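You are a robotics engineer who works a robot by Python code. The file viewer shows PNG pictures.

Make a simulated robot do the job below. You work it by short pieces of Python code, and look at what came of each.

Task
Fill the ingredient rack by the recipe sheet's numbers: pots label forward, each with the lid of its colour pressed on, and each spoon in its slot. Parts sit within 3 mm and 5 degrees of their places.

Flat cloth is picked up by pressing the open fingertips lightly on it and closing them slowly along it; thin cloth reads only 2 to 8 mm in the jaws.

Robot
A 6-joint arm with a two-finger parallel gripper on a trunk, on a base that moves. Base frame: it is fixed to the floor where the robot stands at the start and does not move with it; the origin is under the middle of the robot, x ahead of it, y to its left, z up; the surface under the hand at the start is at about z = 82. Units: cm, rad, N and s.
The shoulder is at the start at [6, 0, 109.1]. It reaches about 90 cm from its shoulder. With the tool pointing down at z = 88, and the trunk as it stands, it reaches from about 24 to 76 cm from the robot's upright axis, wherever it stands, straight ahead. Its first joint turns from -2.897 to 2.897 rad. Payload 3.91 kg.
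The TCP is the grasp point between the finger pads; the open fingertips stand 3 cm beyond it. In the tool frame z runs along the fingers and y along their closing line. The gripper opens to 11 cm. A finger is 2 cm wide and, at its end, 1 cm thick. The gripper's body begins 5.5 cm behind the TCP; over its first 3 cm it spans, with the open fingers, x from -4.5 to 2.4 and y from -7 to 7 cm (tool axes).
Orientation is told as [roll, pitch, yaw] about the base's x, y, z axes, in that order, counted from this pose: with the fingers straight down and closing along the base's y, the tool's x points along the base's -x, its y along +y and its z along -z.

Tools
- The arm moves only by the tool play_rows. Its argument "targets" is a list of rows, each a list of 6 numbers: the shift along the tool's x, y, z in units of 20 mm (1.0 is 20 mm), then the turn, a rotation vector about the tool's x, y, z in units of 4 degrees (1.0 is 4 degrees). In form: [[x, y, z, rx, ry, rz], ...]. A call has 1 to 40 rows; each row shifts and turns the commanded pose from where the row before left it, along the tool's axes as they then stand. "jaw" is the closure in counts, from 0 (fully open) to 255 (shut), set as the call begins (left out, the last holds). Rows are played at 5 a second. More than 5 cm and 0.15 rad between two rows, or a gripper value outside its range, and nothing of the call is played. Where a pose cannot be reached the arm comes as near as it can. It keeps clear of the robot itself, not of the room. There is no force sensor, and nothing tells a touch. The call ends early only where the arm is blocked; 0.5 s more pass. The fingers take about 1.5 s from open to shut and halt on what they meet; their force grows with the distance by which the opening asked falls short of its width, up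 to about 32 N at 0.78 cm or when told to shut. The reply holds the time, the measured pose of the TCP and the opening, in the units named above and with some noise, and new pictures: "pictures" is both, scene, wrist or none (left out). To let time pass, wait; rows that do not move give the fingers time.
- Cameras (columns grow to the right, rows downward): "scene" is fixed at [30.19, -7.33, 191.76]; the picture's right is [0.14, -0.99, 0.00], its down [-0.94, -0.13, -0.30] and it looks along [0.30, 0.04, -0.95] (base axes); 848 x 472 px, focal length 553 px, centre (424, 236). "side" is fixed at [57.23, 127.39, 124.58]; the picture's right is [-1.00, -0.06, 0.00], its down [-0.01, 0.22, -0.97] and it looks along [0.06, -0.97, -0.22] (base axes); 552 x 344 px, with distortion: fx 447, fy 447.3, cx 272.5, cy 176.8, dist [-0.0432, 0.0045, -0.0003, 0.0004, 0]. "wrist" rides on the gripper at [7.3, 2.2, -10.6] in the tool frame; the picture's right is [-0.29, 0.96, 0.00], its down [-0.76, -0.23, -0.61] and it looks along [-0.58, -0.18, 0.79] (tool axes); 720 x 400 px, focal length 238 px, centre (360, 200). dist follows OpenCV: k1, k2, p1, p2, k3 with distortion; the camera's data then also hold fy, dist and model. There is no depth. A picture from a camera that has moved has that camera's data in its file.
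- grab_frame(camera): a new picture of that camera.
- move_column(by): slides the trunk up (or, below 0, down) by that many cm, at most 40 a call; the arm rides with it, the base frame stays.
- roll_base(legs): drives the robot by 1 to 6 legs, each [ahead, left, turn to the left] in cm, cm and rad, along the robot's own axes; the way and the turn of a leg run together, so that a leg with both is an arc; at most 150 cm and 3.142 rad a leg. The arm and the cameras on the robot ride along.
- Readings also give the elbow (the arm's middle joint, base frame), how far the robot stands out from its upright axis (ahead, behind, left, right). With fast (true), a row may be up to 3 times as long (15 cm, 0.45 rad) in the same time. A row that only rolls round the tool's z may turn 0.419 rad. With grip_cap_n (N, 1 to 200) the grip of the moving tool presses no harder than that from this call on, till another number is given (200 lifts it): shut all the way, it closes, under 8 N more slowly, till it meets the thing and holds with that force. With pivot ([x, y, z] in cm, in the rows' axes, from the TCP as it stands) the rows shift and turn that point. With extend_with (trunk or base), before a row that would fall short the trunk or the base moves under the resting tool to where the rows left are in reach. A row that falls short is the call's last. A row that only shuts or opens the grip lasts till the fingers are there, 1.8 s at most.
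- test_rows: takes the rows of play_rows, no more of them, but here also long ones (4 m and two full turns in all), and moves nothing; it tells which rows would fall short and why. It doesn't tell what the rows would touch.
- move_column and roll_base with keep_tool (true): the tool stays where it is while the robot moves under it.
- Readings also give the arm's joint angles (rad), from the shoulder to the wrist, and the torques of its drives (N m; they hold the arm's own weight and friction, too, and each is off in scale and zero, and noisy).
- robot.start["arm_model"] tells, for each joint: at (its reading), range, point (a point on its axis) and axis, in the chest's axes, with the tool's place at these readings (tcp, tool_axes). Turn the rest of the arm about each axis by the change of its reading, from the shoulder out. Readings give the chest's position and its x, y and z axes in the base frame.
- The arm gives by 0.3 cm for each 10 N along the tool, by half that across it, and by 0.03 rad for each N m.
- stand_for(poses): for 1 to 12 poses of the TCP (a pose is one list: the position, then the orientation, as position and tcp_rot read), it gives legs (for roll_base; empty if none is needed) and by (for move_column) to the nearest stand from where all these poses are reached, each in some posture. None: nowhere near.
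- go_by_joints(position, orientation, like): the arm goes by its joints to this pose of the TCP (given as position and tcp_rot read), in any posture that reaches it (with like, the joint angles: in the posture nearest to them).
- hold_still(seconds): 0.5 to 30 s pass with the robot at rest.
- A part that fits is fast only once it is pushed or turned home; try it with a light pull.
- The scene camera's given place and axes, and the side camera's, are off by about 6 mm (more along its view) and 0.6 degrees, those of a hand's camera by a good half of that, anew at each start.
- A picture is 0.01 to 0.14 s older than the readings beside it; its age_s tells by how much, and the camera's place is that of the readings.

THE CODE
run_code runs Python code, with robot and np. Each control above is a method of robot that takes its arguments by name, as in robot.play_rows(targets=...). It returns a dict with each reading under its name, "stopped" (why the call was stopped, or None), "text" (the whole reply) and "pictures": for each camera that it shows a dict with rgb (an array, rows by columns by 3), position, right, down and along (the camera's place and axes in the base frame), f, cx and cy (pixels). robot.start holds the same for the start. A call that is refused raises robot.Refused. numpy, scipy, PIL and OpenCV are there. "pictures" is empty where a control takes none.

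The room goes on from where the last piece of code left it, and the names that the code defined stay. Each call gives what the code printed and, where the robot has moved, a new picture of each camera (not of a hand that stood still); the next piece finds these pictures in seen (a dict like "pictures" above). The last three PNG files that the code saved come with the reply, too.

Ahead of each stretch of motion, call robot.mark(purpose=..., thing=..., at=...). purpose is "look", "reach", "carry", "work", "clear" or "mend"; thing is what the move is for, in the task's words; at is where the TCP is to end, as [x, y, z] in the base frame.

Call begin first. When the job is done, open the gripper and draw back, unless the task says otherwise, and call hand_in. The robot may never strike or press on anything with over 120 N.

Request:
begin()

```text
The code runs in /workdir/runs/start0.
time: 0.0
position: [38.8, -24.03, 117.74]
tcp_rot: [0.001, 0.001, 0.0]
gripper_width: 11.02
joint angles: [0.632, 0.291, 0.0, 1.388, 0.0, 1.464, -0.632]
joint torques: [-1.09, -12.77, 0.78, -8.05, 0.14, 0.13, -0.15]
elbow: [12.23, -4.53, 144.81]
trunk travel left (down, up): [-53.1, 5.9]
robot x, y, heading: [-0.0, -0.11, 0.001]
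stands out: [44.2, 29.6, 29.6, 31.0]
chest position: [0.03, -0.01, 109.1]
chest axes: [[1.0, 0.0, -0.0004], [0.0, 1.0, 0.0], [0.0004, 0.0, 1.0]]
at 0 s; pictures: scene, wrist, side
```

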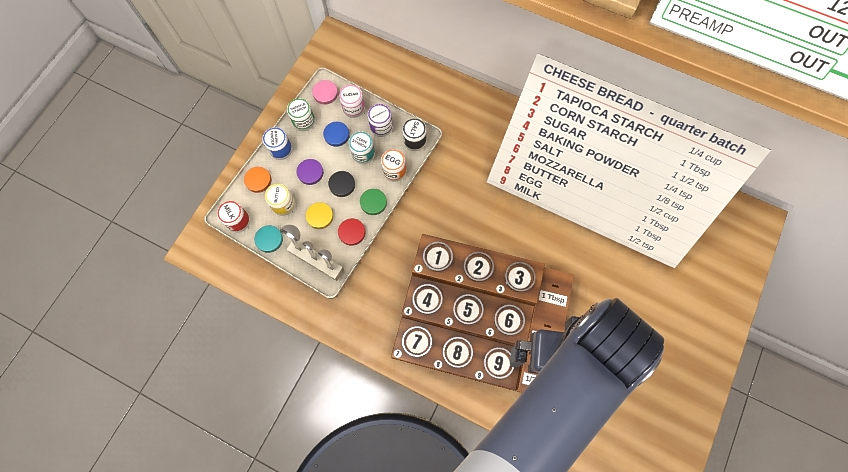

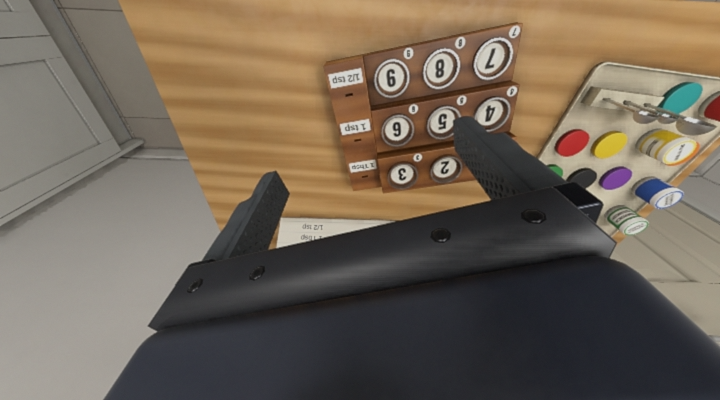

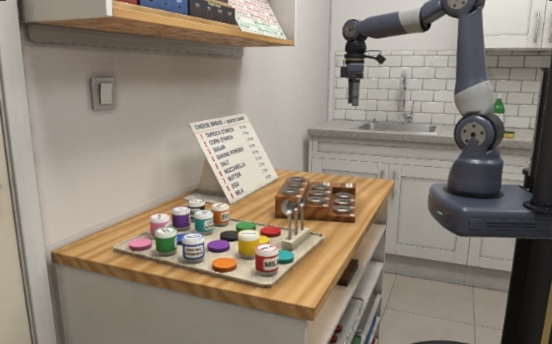

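```python
import cv2, json
from PIL import Image
print(robot.start.keys())
print(robot.start['arm_model'])
for k,v in robot.start['pictures'].items():
    print(k,{a:(b if a!='rgb' else b.shape) for a,b in v.items()})
def crop(img,x0,y0,x1,y1,s,name):
    c=img[y0:y1,x0:x1]
    c=cv2.resize(c,None,fx=s,fy=s,interpolation=cv2.INTER_CUBIC)
    Image.fromarray(c).save(name)
P=robot.start['pictures']
crop(P['scene']['rgb'],190,55,460,310,5,'a.png')
crop(P['scene']['rgb'],380,220,600,400,6,'b.png')
crop(P['side']['rgb'],100,160,380,300,5,'c.png')
```

```text
dict_keys(['stopped', 'text', 'time', 'position', 'tcp_rot', 'gripper_width', 'joint angles', 'joint torques', 'elbow', 'trunk travel left (down, up)', 'robot x, y, heading', 'stands out', 'chest position', 'chest axes', 'pictures', 'arm_model'])
{'at': [0.63216, 0.2906, 0.0, 1.38684, 0.0, 1.46398, -0.63251], 'range': [[-2.86234, 2.86234], [-1.46608, 2.05949], [0.0, 0.0], [0.03491, 2.6529], [-2.86234, 2.86234], [-2.00713, 2.00713], [-3.00197, 3.00197]], 'point': [[5.97, 0.0, -16.54], [5.96, 0.0, 0.02], [8.48, -1.85, 10.48], [12.05, -4.46, 35.75], [20.41, -10.59, 31.63], [38.74, -24.02, 29.2], [38.75, -24.02, 22.2]], 'axis': [[0.0004, 0.0, -1.0], [0.5909, 0.8067, 0.0002], [0.0, 0.0, 0.0], [0.5909, 0.8067, 0.0002], [0.8022, -0.5876, -0.1062], [0.5909, 0.8067, 0.0002], [0.0005, -0.0001, -1.0]], 'slides': [False, False, False, False, False, False, False], 'tcp': [38.75, -24.02, 8.7], 'tool_axes': [[-1.0, -0.0003, -0.0005], [-0.0003, 1.0, -0.0001], [0.0005, -0.0001, -1.0]]}
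scene {'position': array([ 30.19,  -7.33, 191.76]), 'right': array([ 0.1358, -0.9907,  0.    ]), 'down': array([-0.9439, -0.1294, -0.3037]), 'along': array([ 0.3009,  0.0412, -0.9528]), 'f': 553.2, 'cx': 424.0, 'cy': 236.0, 'age_s': 0.093, 'rgb': (472, 848, 3)}
wrist {'position': array([ 31.59, -21.76, 128.4 ]), 'right': array([ 2.902e-01,  9.570e-01, -9.000e-04]), 'down': array([ 0.7599, -0.23  ,  0.608 ]), 'along': array([ 0.5817, -0.1772, -0.794 ]), 'f': 238.4, 'cx': 360.0, 'cy': 200.0, 'age_s': 0.085, 'rgb': (400, 720, 3)}
side {'position': array([ 57.23, 127.39, 124.58]), 'right': array([-0.9984, -0.0571,  0.    ]), 'down': array([-0.0127,  0.2224, -0.9749]), 'along': array([ 0.0557, -0.9733, -0.2228]), 'f': 447.0, 'cx': 272.5, 'cy': 176.8, 'fy': 447.3, 'dist': array([-0.0432,  0.0045, -0.0003,  0.0004,  0.    ]), 'model': 'radial', 'age_s': 0.089, 'rgb': (344, 552, 3)}
at 0 s; pictures: a.png, b.png, c.png
```

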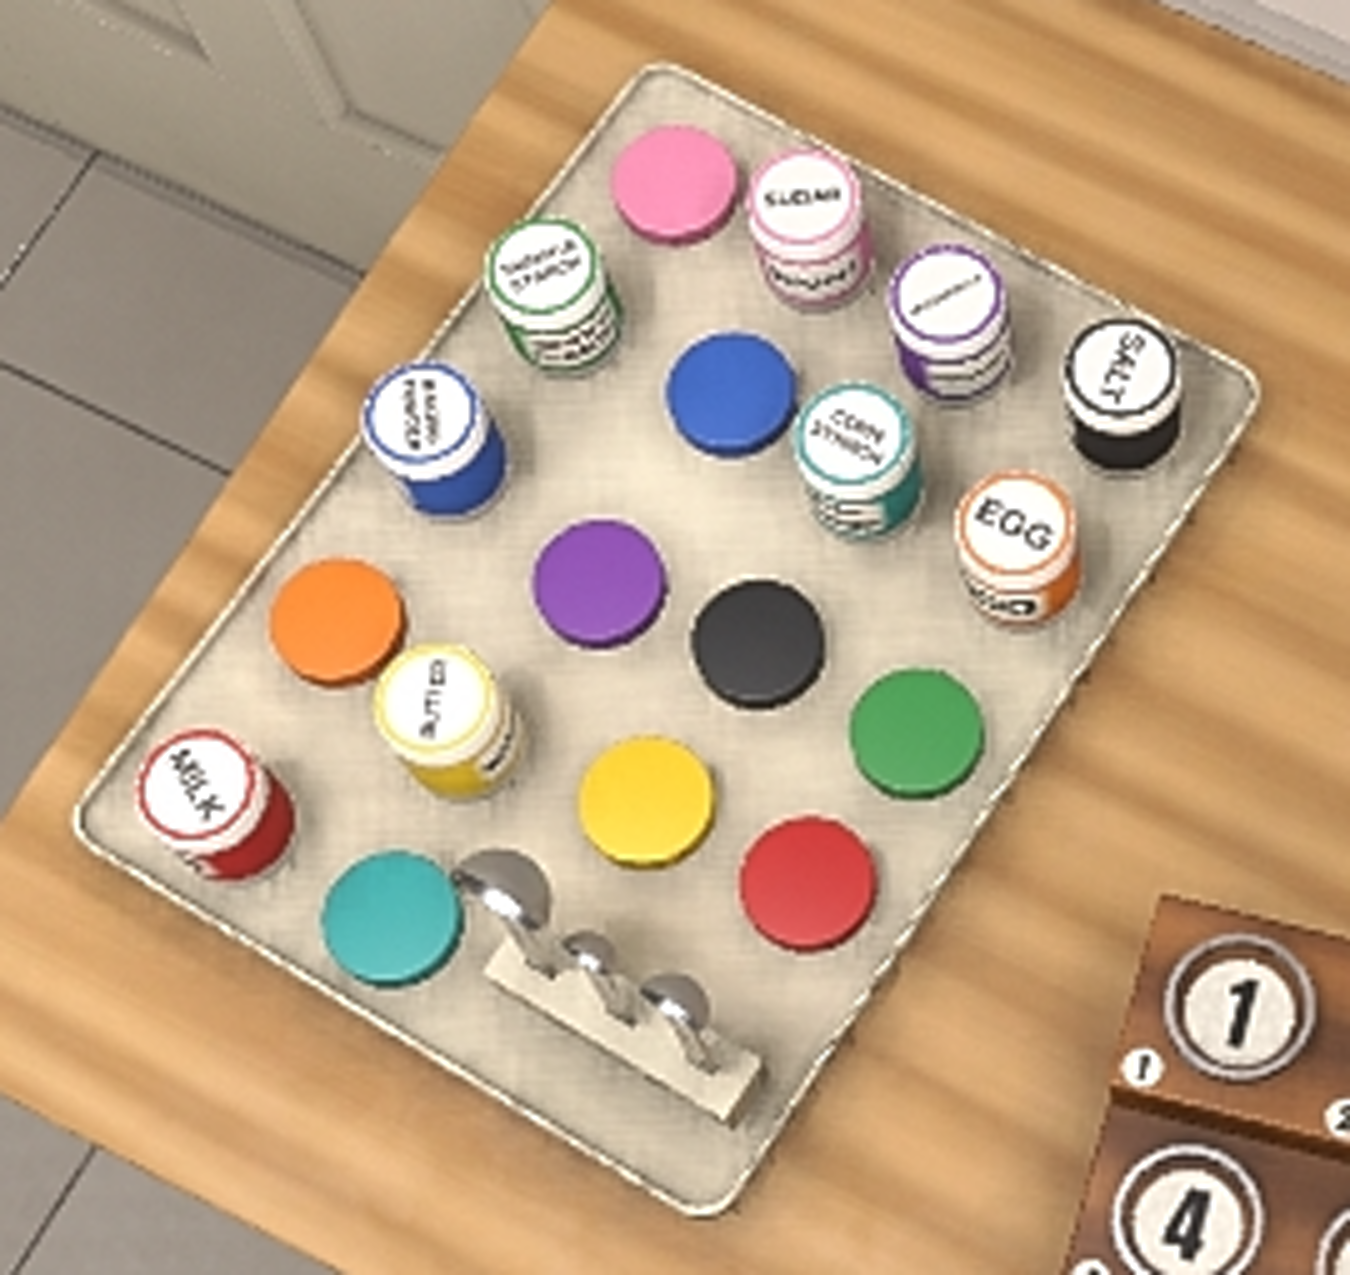

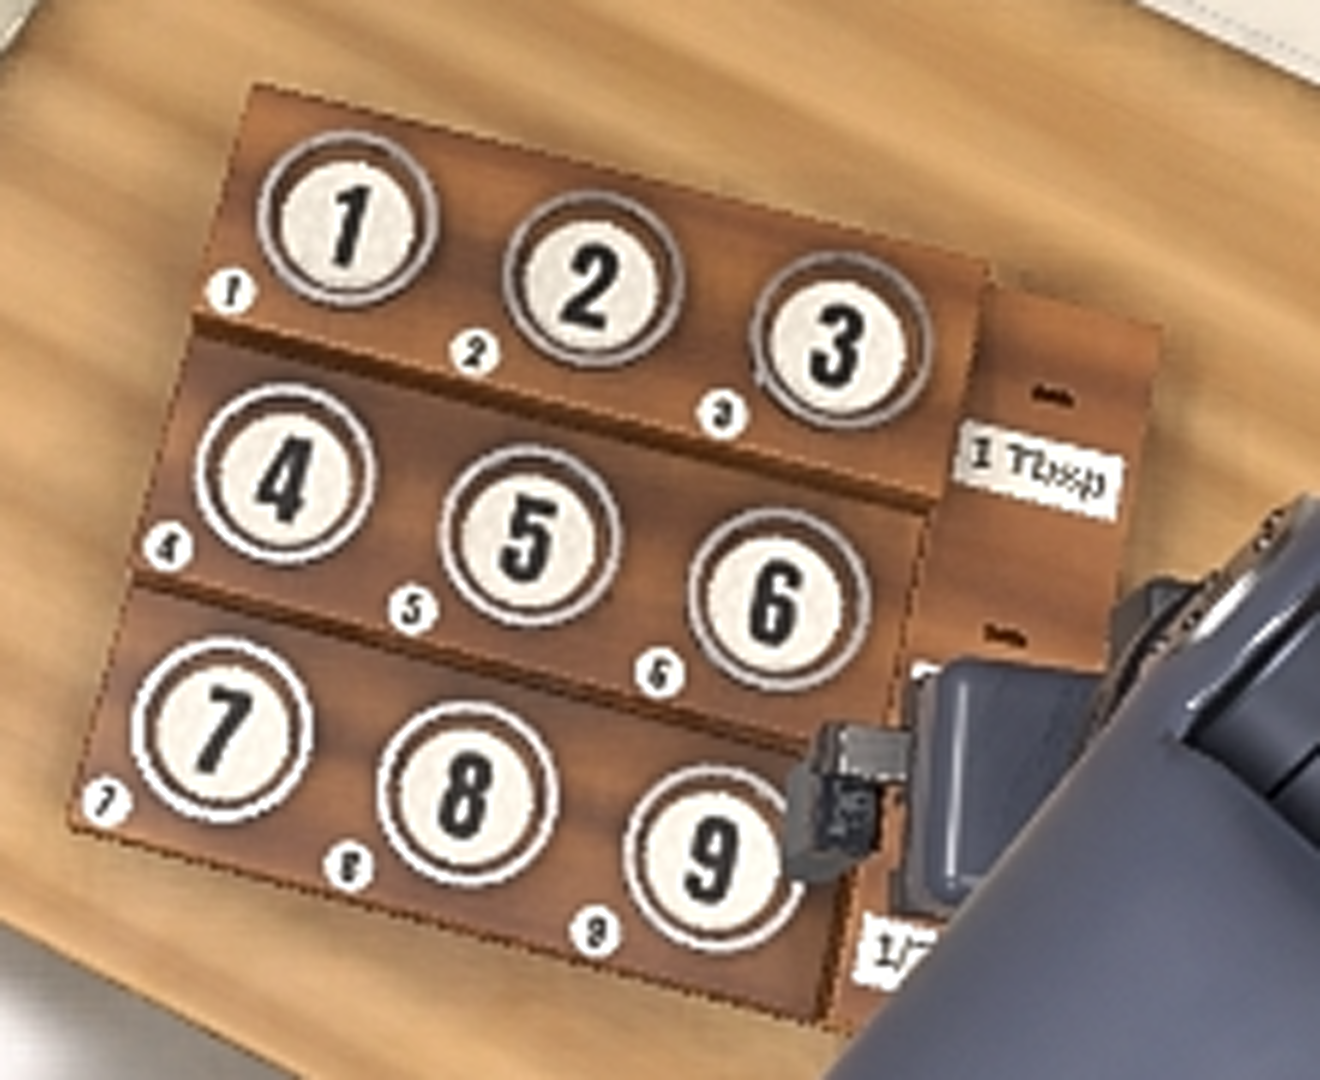

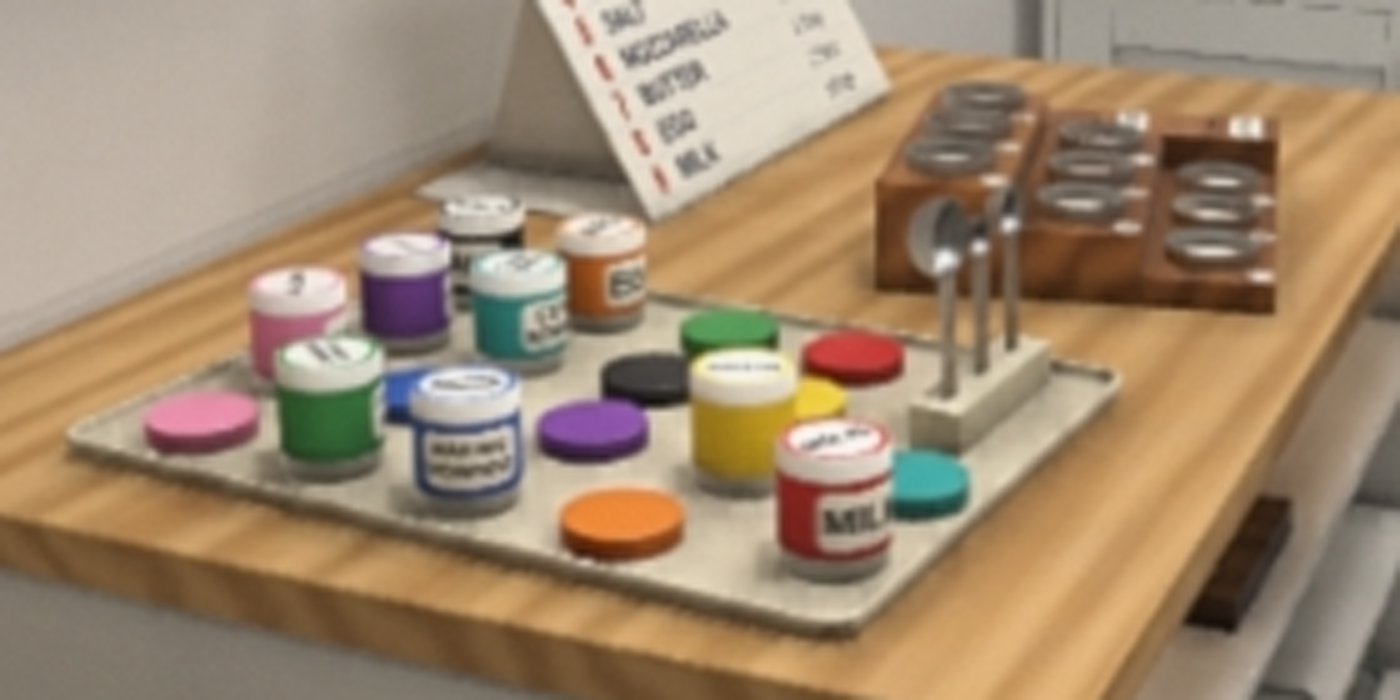

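```python
def grab(cam,n=6):
    fr=[robot.grab_frame(camera=cam) for _ in range(n)]
    ps=[f['pictures'][cam] for f in fr]
    d=dict(ps[-1]); d['rgb']=np.mean([p['rgb'].astype(np.float32) for p in ps],0).round().astype(np.uint8)
    for k in ['position','right','down','along']:
        d[k]=np.mean([p[k] for p in ps],0)
    d['r']=fr[-1]
    return d
S0=grab('scene',10); W0=grab('wrist',10); D0=grab('side',10)
print(W0['r']['text'])
crop(S0['rgb'],470,40,800,280,4,'a.png')
crop(W0['rgb'],300,0,720,250,4,'b.png')
crop(D0['rgb'],255,165,375,265,10,'c.png')
```

```text
taken
at 0 s; pictures: a.png, b.png, c.png
```

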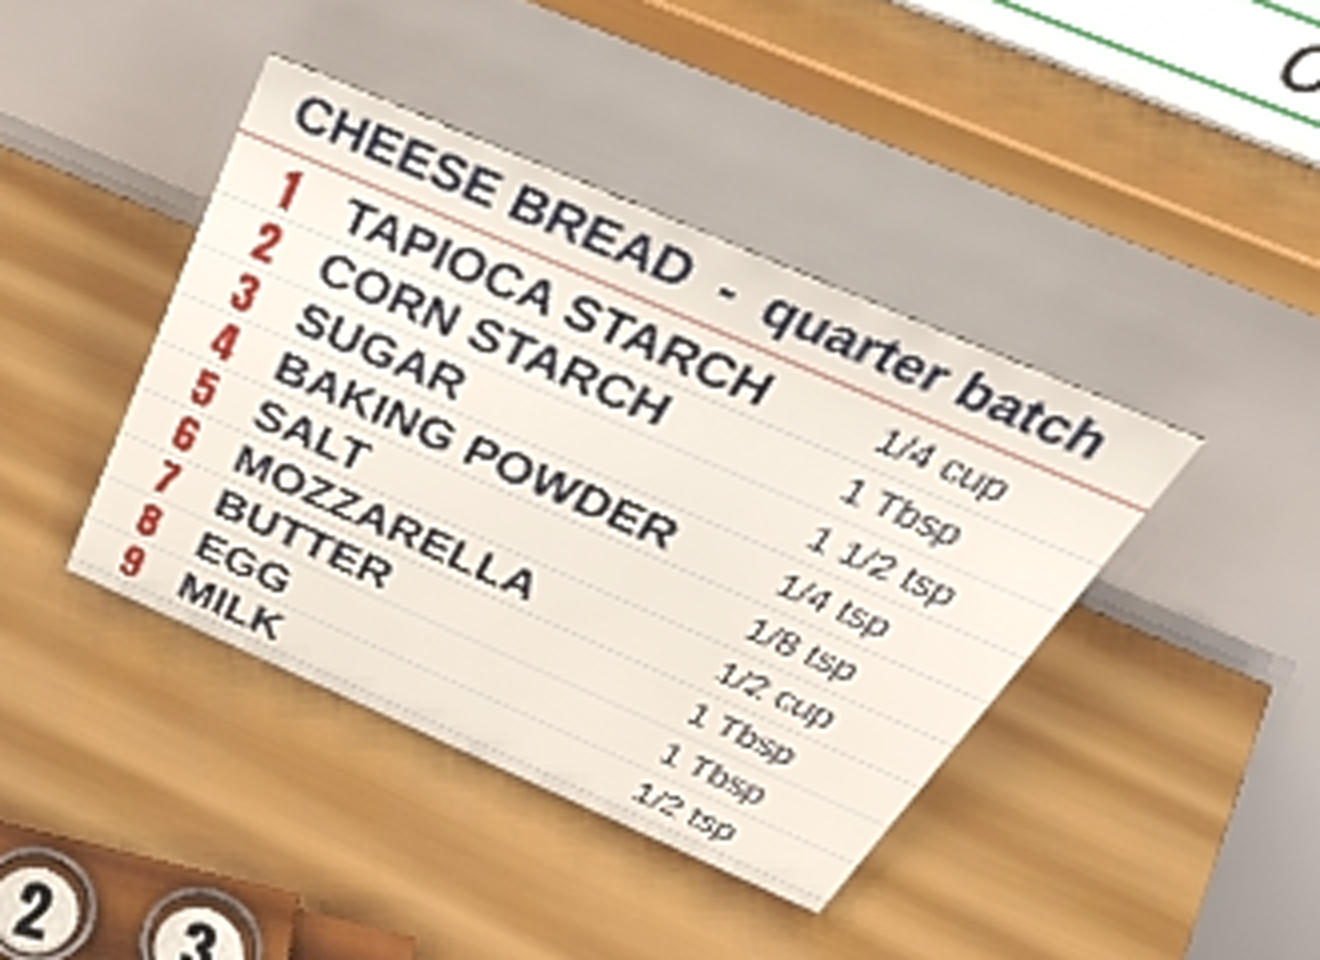

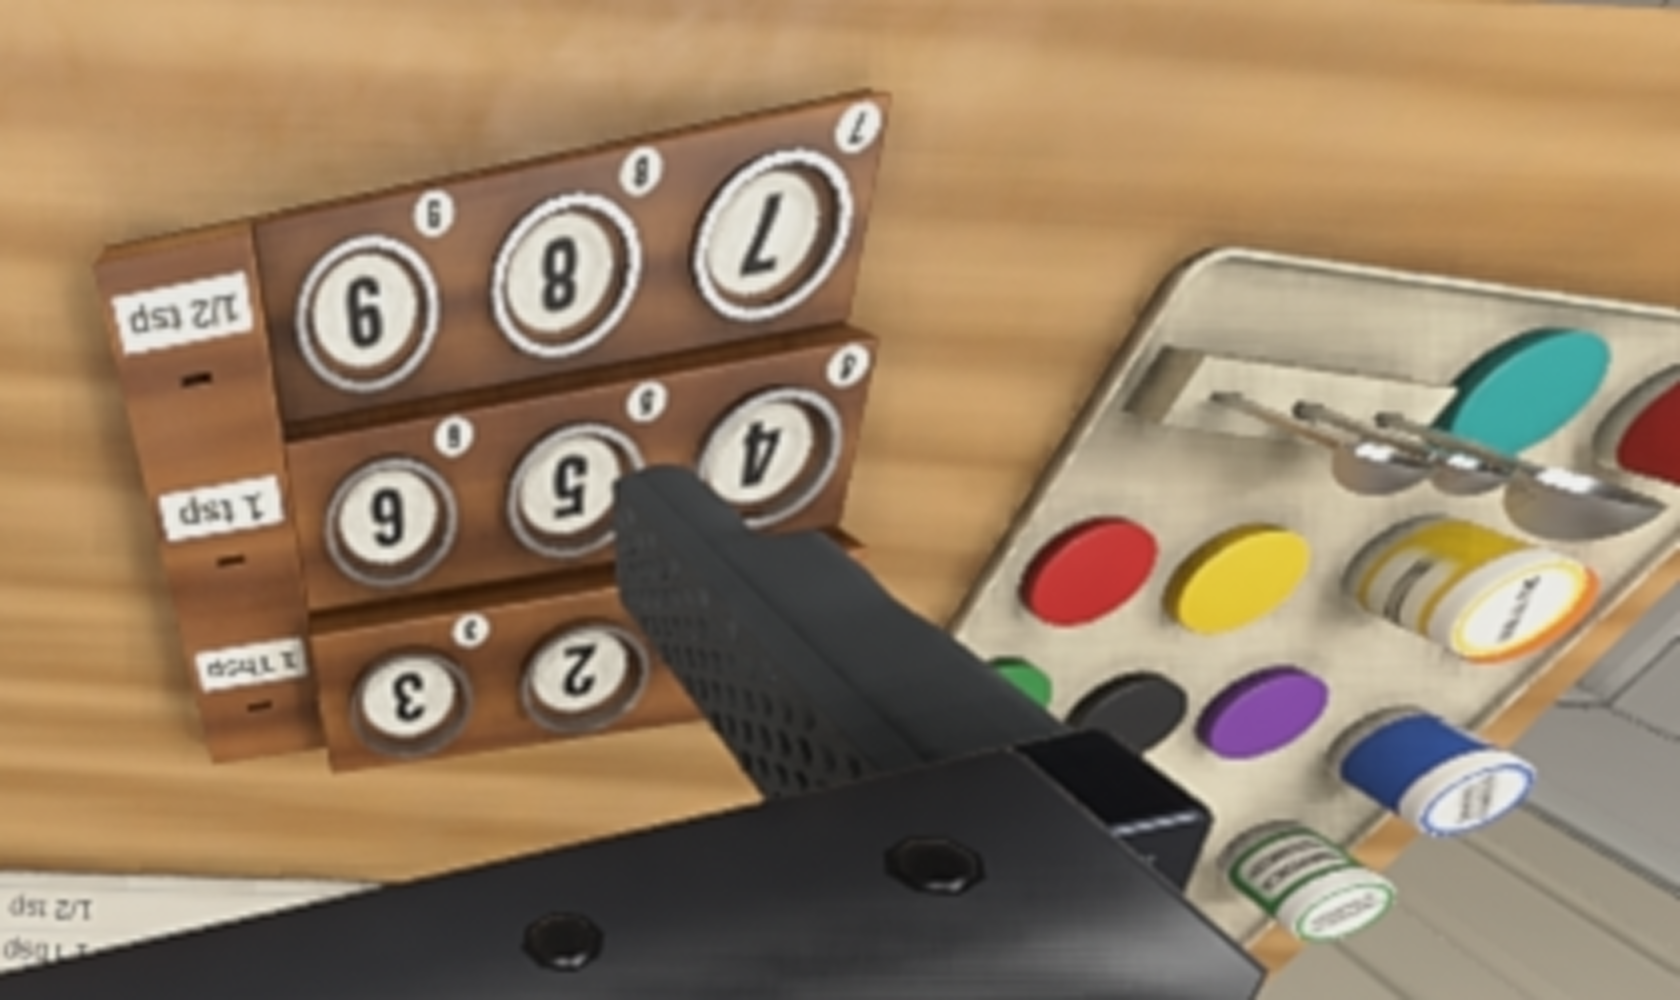

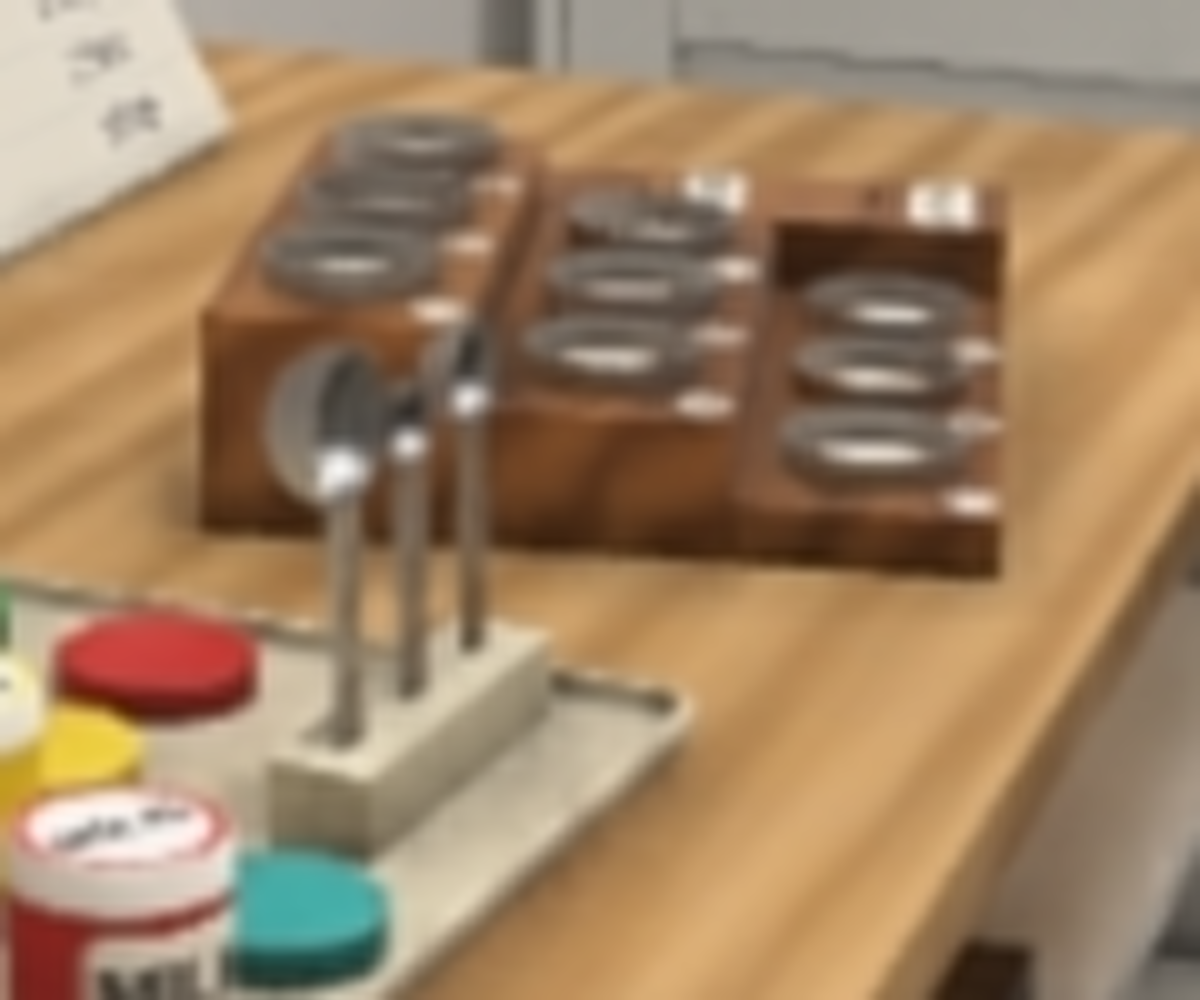

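```python
from scipy.spatial.transform import Rotation as Rot
from scipy.optimize import least_squares
def camRT(c):
    R=np.array([c['right'],c['down'],c['along']],float)
    U,_,Vt=np.linalg.svd(R); R=U@Vt
    return R,np.array(c['position'],float)
class Cam:
    def __init__(s,c,e=None):
        s.c=c; R,p=camRT(c)
        if e is not None:
            p=p+R.T@e[:3]; R=Rot.from_rotvec(e[3:6]).as_matrix()@R
        s.R=R; s.p=p; s.f=c['f']; s.fy=c.get('fy',c['f']); s.cx=c['cx']; s.cy=c['cy']; s.d=c.get('dist',None); s.rgb=c.get('rgb')
    def proj(s,X):
        X=np.asarray(X,float); q=(X-s.p)@s.R.T
        x=q[...,0]/q[...,2]; y=q[...,1]/q[...,2]
        if s.d is not None:
            k1,k2,p1,p2,k3=s.d; r2=x*x+y*y; g=1+k1*r2+k2*r2**2+k3*r2**3
            x,y=x*g+2*p1*x*y+p2*(r2+2*x*x), y*g+p1*(r2+2*y*y)+2*p2*x*y
        return np.stack([s.f*x+s.cx,s.fy*y+s.cy],-1)
    def ray(s,uv):
        uv=np.asarray(uv,float); x=(uv[...,0]-s.cx)/s.f; y=(uv[...,1]-s.cy)/s.fy
        if s.d is not None:
            k1,k2,p1,p2,k3=s.d; x0,y0=x,y
            for _ in range(8):
                r2=x*x+y*y; g=1+k1*r2+k2*r2**2+k3*r2**3
                x,y=(x0-2*p1*x*y-p2*(r2+2*x*x))/g,(y0-p1*(r2+2*y*y)-2*p2*x*y)/g
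        d=np.stack([x,y,np.ones_like(x)],-1)@s.R
        return d/np.linalg.norm(d,axis=-1,keepdims=True)
    def onz(s,uv,z):
        d=s.ray(uv); t=(z-s.p[2])/d[...,2]
        return s.p+d*t[...,None]
def tri(obs):
    A=np.zeros((3,3)); b=np.zeros(3)
    for c,uv in obs:
        d=c.ray(uv); M=np.eye(3)-np.outer(d,d); A+=M; b+=M@c.p
    X=np.linalg.solve(A,b)
    return X,[np.round(c.proj(X)-uv,1) for c,uv in obs]
np.set_printoptions(precision=2,suppress=True,linewidth=160)
cs,cw,cd=Cam(S0),Cam(W0),Cam(D0)
sm_s={k:np.array([380,220])+np.array(v)/6 for k,v in {1:(231,291),2:(475,352),3:(722,414),4:(168,547),5:(411,609),6:(659,672),7:(105,803),8:(349,866),9:(596,931)}.items()}
sm_w={k:np.array([300,0])+np.array(v)/4 for k,v in {3:(470,630),4:(848,365),5:(646,401),6:(454,436),7:(857,125),8:(641,169),9:(433,213)}.items()}
sm_d={k:np.array([255,165])+np.array(v)/10 for k,v in {1:(435,310),2:(468,243),3:(497,184),4:(705,404),5:(720,334),6:(735,268),7:(970,501),8:(972,424),9:(972,352)}.items()}
for k in range(1,10):
    o=[(cs,sm_s[k]),(cd,sm_d[k])]+([(cw,sm_w[k])] if k in sm_w else [])
    print(k,*tri(o))
lid_s={k:np.array([190,55])+np.array(v)/5 for k,v in dict(pink=(674,181),blue=(730,390),purple=(598,580),black=(757,641),green=(916,731),orange=(335,619),yellow=(646,798),red=(807,881),teal=(391,915)).items()}
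lid_d={k:np.array([100,160])+np.array(v)/5 for k,v in dict(pink=(202,412),purple=(593,421),black=(655,372),green=(729,328),orange=(621,513),red=(853,350),teal=(912,474)).items()}
for k in lid_d: print(k,*tri([(cs,lid_s[k]),(cd,lid_d[k])]))
pot_s={k:np.array([190,55])+np.array(v)/5 for k,v in dict(pink=(803,197),blue=(419,413),purple=(946,293),black=(1120,368),green=(542,266),orange=(1015,522),yellow=(434,698),red=(196,783),teal=(854,433)).items()}
pot_d={k:np.array([100,160])+np.array(v)/5 for k,v in dict(pink=(297,282),blue=(465,383),purple=(405,247),black=(481,206),green=(329,352),orange=(602,226),yellow=(743,366),red=(834,438),teal=(518,263)).items()}
for k in pot_d: print('pot',k,*tri([(cs,pot_s[k]),(cd,pot_d[k])]))
crop(S0['rgb'],190,55,460,310,5,'a.png')
crop(D0['rgb'],100,185,330,295,7,'c.png')
```

```text
1 [56.46 -2.74 88.87] [array([ 0.4, -2. ]), array([1.2, 0.3])]
2 [ 55.47 -10.7   88.93] [array([ 0.3, -1.7]), array([1. , 0.3])]
3 [ 54.35 -18.13  89.07] [array([-2.4, -1.3]), array([1.3, 0.2]), array([-2.5,  2. ])]
4 [48.24 -1.33 86.63] [array([-2.3, -1.4]), array([ 1.7, -0.1]), array([-3.6,  2.7])]
5 [47.33 -9.24 86.56] [array([-2.3, -1.3]), array([ 1.6, -0. ]), array([-3.1,  2.6])]
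6 [ 46.39 -17.19  86.6 ] [array([-2.6, -1.3]), array([1.4, 0.1]), array([-2.9,  2.5])]
7 [40.3  -0.43 84.08] [array([-2.1, -1.5]), array([ 2. , -0.3]), array([-4. ,  3.8])]
8 [39.37 -8.34 84.07] [array([-2.4, -1.4]), array([ 1.8, -0.2]), array([-3.6,  3.7])]
9 [ 38.46 -16.31  84.12] [array([-2.4, -1.5]), array([ 1.7, -0.1]), array([-3. ,  3.4])]
pink [95.87 24.2  83.34] [array([-0.1, -2.7]), array([2.1, 1.1])]
purple [76.15 23.66 83.24] [array([ 0.2, -2.4]), array([1.9, 0.8])]
black [74.19 16.38 83.24] [array([ 0.2, -2. ]), array([1.5, 0.6])]
green [71.09  9.01 83.21] [array([ 0.3, -2.1]), array([1.5, 0.5])]
orange [72.94 34.45 83.13] [array([ 0.3, -2.6]), array([2.3, 0.9])]
red [63.91 12.35 83.27] [array([ 0.4, -2.1]), array([1.5, 0.5])]
teal [60.12 29.08 83.18] [array([ 0.4, -2. ]), array([1.7, 0.5])]
pot pink [92.95 17.18 88.02] [array([-0. , -2.4]), array([1.7, 0.9])]
pot blue [80.65 31.27 87.96] [array([ 0.1, -2.5]), array([2., 1.])]
pot purple [89.05 10.32 87.99] [array([ 0. , -1.8]), array([1.2, 0.6])]
pot black [86.49  2.48 88.15] [array([ 0.1, -2. ]), array([1.3, 0.6])]
pot green [88.16 27.61 87.98] [array([-0. , -2.4]), array([1.9, 1. ])]
pot orange [78.82  5.75 88.08] [array([ 0.1, -1.6]), array([1. , 0.5])]
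pot yellow [68.15 27.85 87.88] [array([ 0.3, -2.3]), array([1.9, 0.7])]
pot red [63.25 36.48 87.86] [array([ 0.4, -2.2]), array([1.9, 0.6])]
pot teal [82.06 13.05 88.05] [array([ 0.1, -2.1]), array([1.4, 0.7])]
at 0 s; pictures: a.png, c.png
```

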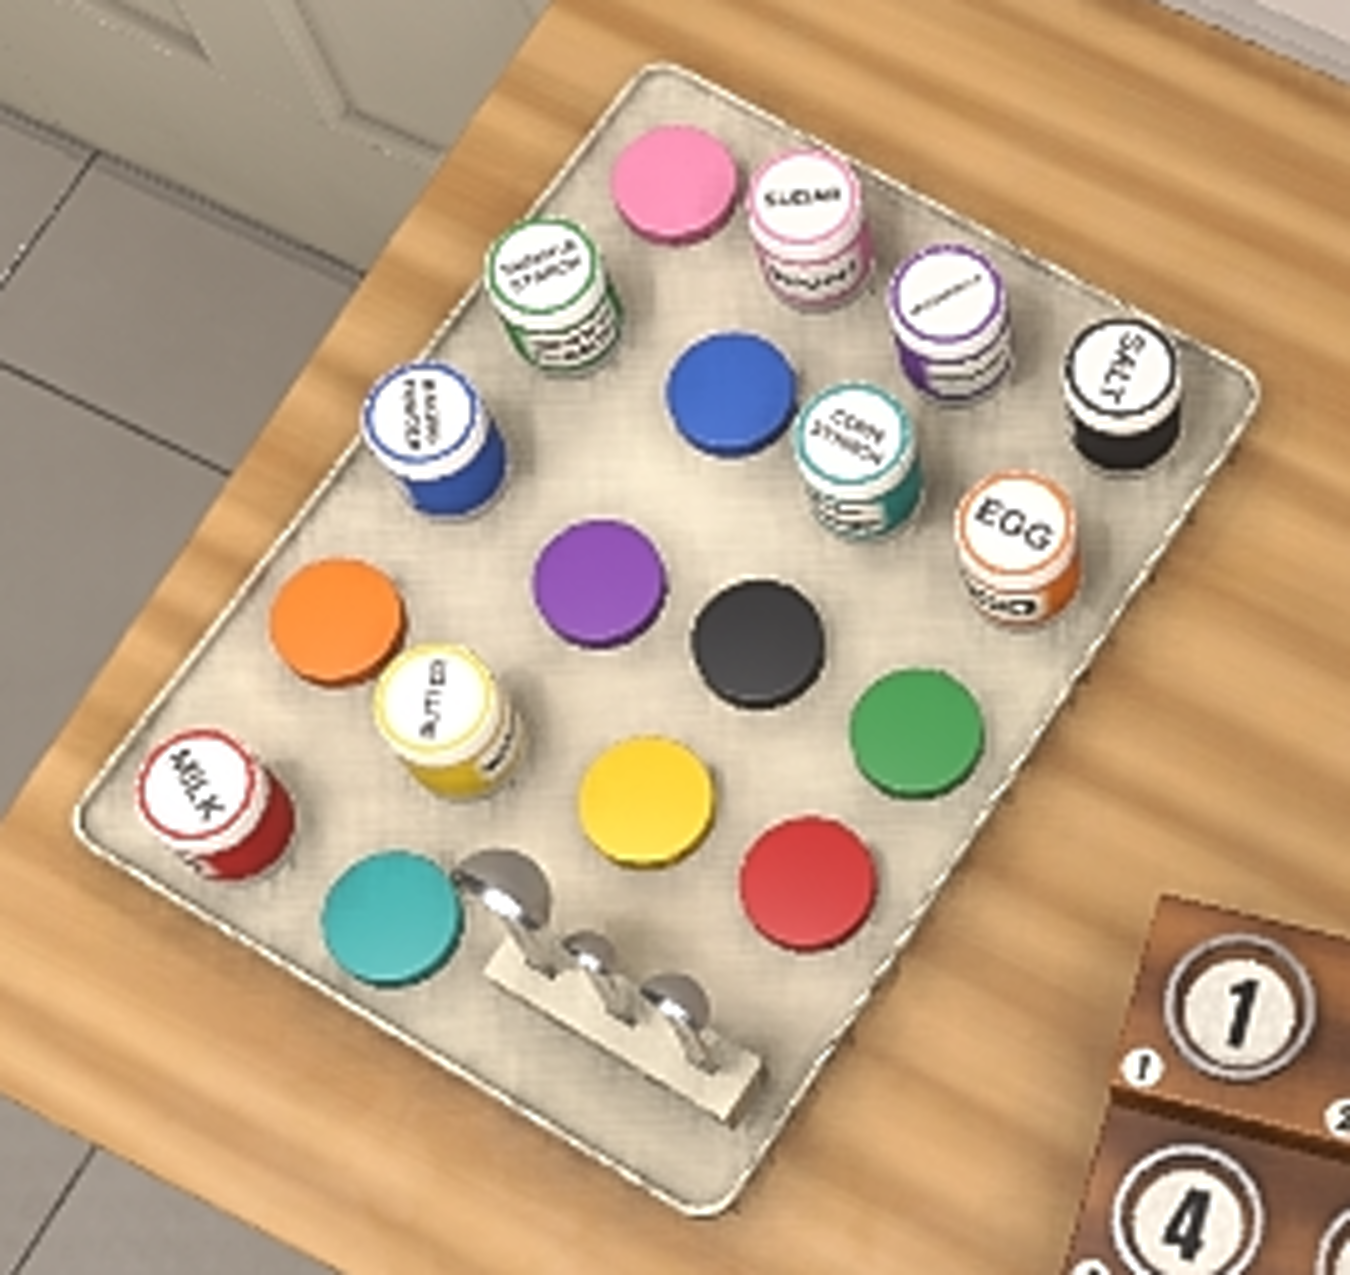

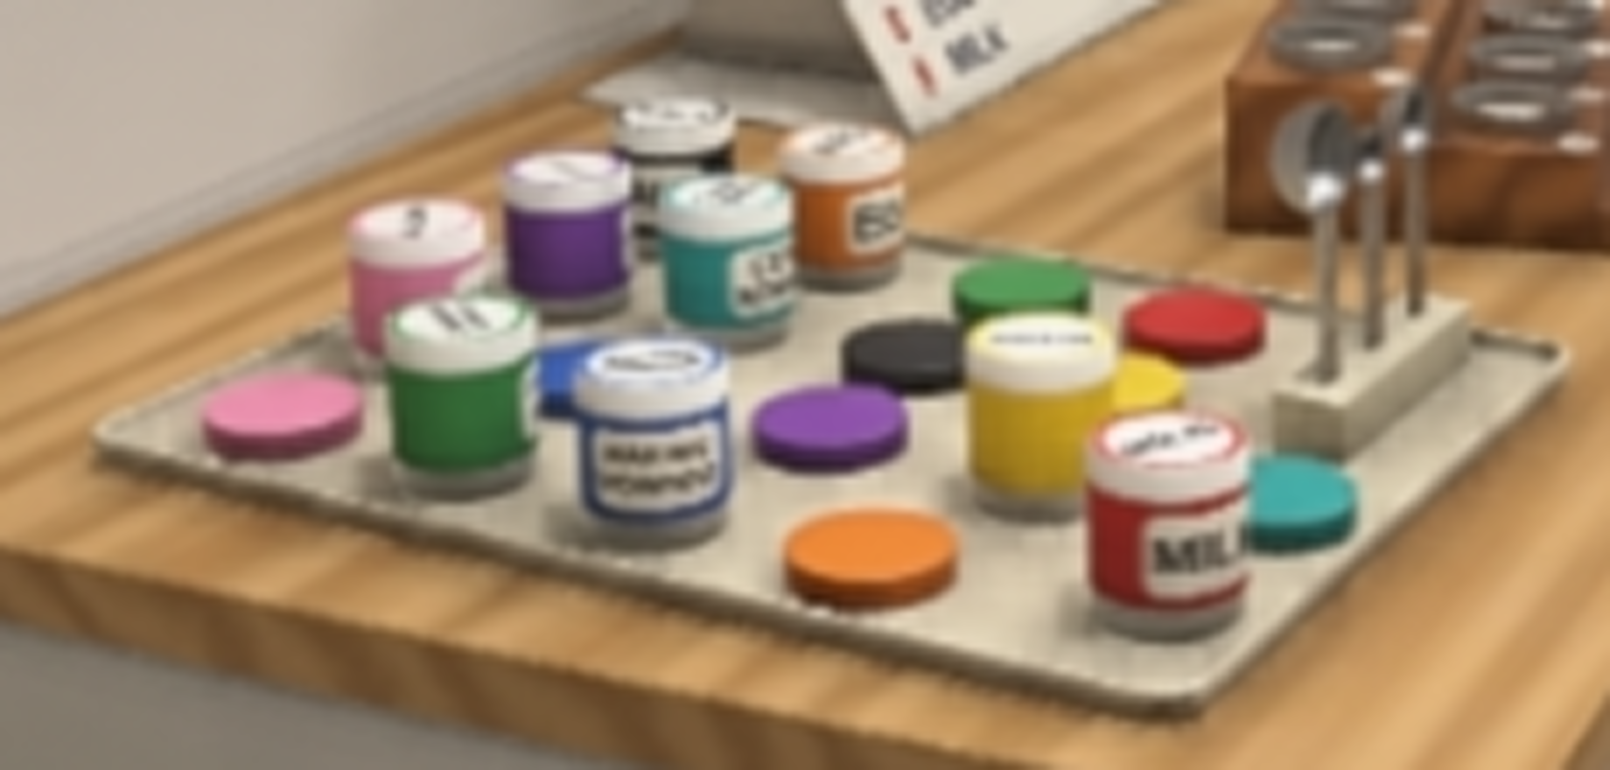

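```python
for n,uv in dict(fl=(165,259),f2=(300,332),f3=(475,424),bl=(330,17),br=(787,211),r2=(700,470)).items(): print(n,cs.onz(np.array(uv,float),82))
for n,uv in dict(a=(536,54),b=(771,149),c=(487,182),d=(675,268)).items(): print('sheet',n,cs.onz(np.array(uv,float),82))
print(tri([(cs,np.array((536,54.))),(cd,np.array((189,122.)))]))
print(tri([(cs,np.array((771,149.))),(cd,np.array((246,113.)))]))
print('shelf',tri([(cs,np.array((510,3.))),(cd,np.array((200,30.)))]))
for uv in [(300,468),(340,425),(390,412),(440,425),(466,450)]: print('base',[cs.onz(np.array(uv,float),z) for z in (20,30)])
poses=[[96,24,86,0,0,0],[93,17,88,0,0,0],[63,36.5,88,0,0,0],[40,-27,95,0,0,0],[56,-26,95,0,0,0],[43,-3,90,0,0,0],[55,18,92,0,0,0]]
for ps in (poses,poses[:3],poses[1:]):
    try:
        r=robot.stand_for(poses=ps); print(r['text'])
    except Exception as e: print(e)
crop(D0['rgb'],280,0,552,344,4,'c.png')
crop(S0['rgb'],100,200,600,472,3,'a.png')
```

```text
fl [52.71 49.48 82.  ]
f2 [41.83 18.96 82.  ]
f3 [ 29.42 -17.11  82.  ]
bl [116.08  27.05  82.  ]
br [ 80.76 -77.82  82.  ]
r2 [ 27.08 -58.88  82.  ]
sheet a [112.42 -22.36  82.  ]
sheet b [ 95.02 -75.23  82.  ]
sheet c [ 78.76 -14.34  82.  ]
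sheet d [ 65.02 -54.36  82.  ]
(array([ 92.8 , -18.62, 109.07]), [array([ 0.1, -3.2]), array([1.4, 0.9])])
(array([ 78.94, -58.46, 109.1 ]), [array([-0.1,  0.4]), array([-0.1, -0.1])])
shelf (array([ 84.03, -10.68, 135.39]), [array([ -1.7, -30.8]), array([9.6, 8.1])])
base [array([10.25, 25.91, 20.  ]), array([11.41, 23.97, 30.  ])]
base [array([23.33, 16.64, 20.  ]), array([23.73, 15.25, 30.  ])]
base [array([28.92,  2.65, 20.  ]), array([28.99,  2.06, 30.  ])]
base [array([ 27.32, -12.47,  20.  ]), array([ 27.48, -12.17,  30.  ])]
base [array([ 21.53, -20.82,  20.  ]), array([ 22.04, -20.03,  30.  ])]
legs: None
by: None
legs: [[82.5, 75.0, 0.0]]
by: 0.0
legs: None
by: None
at 0 s; pictures: scene, wrist, side, c.png, a.png
```

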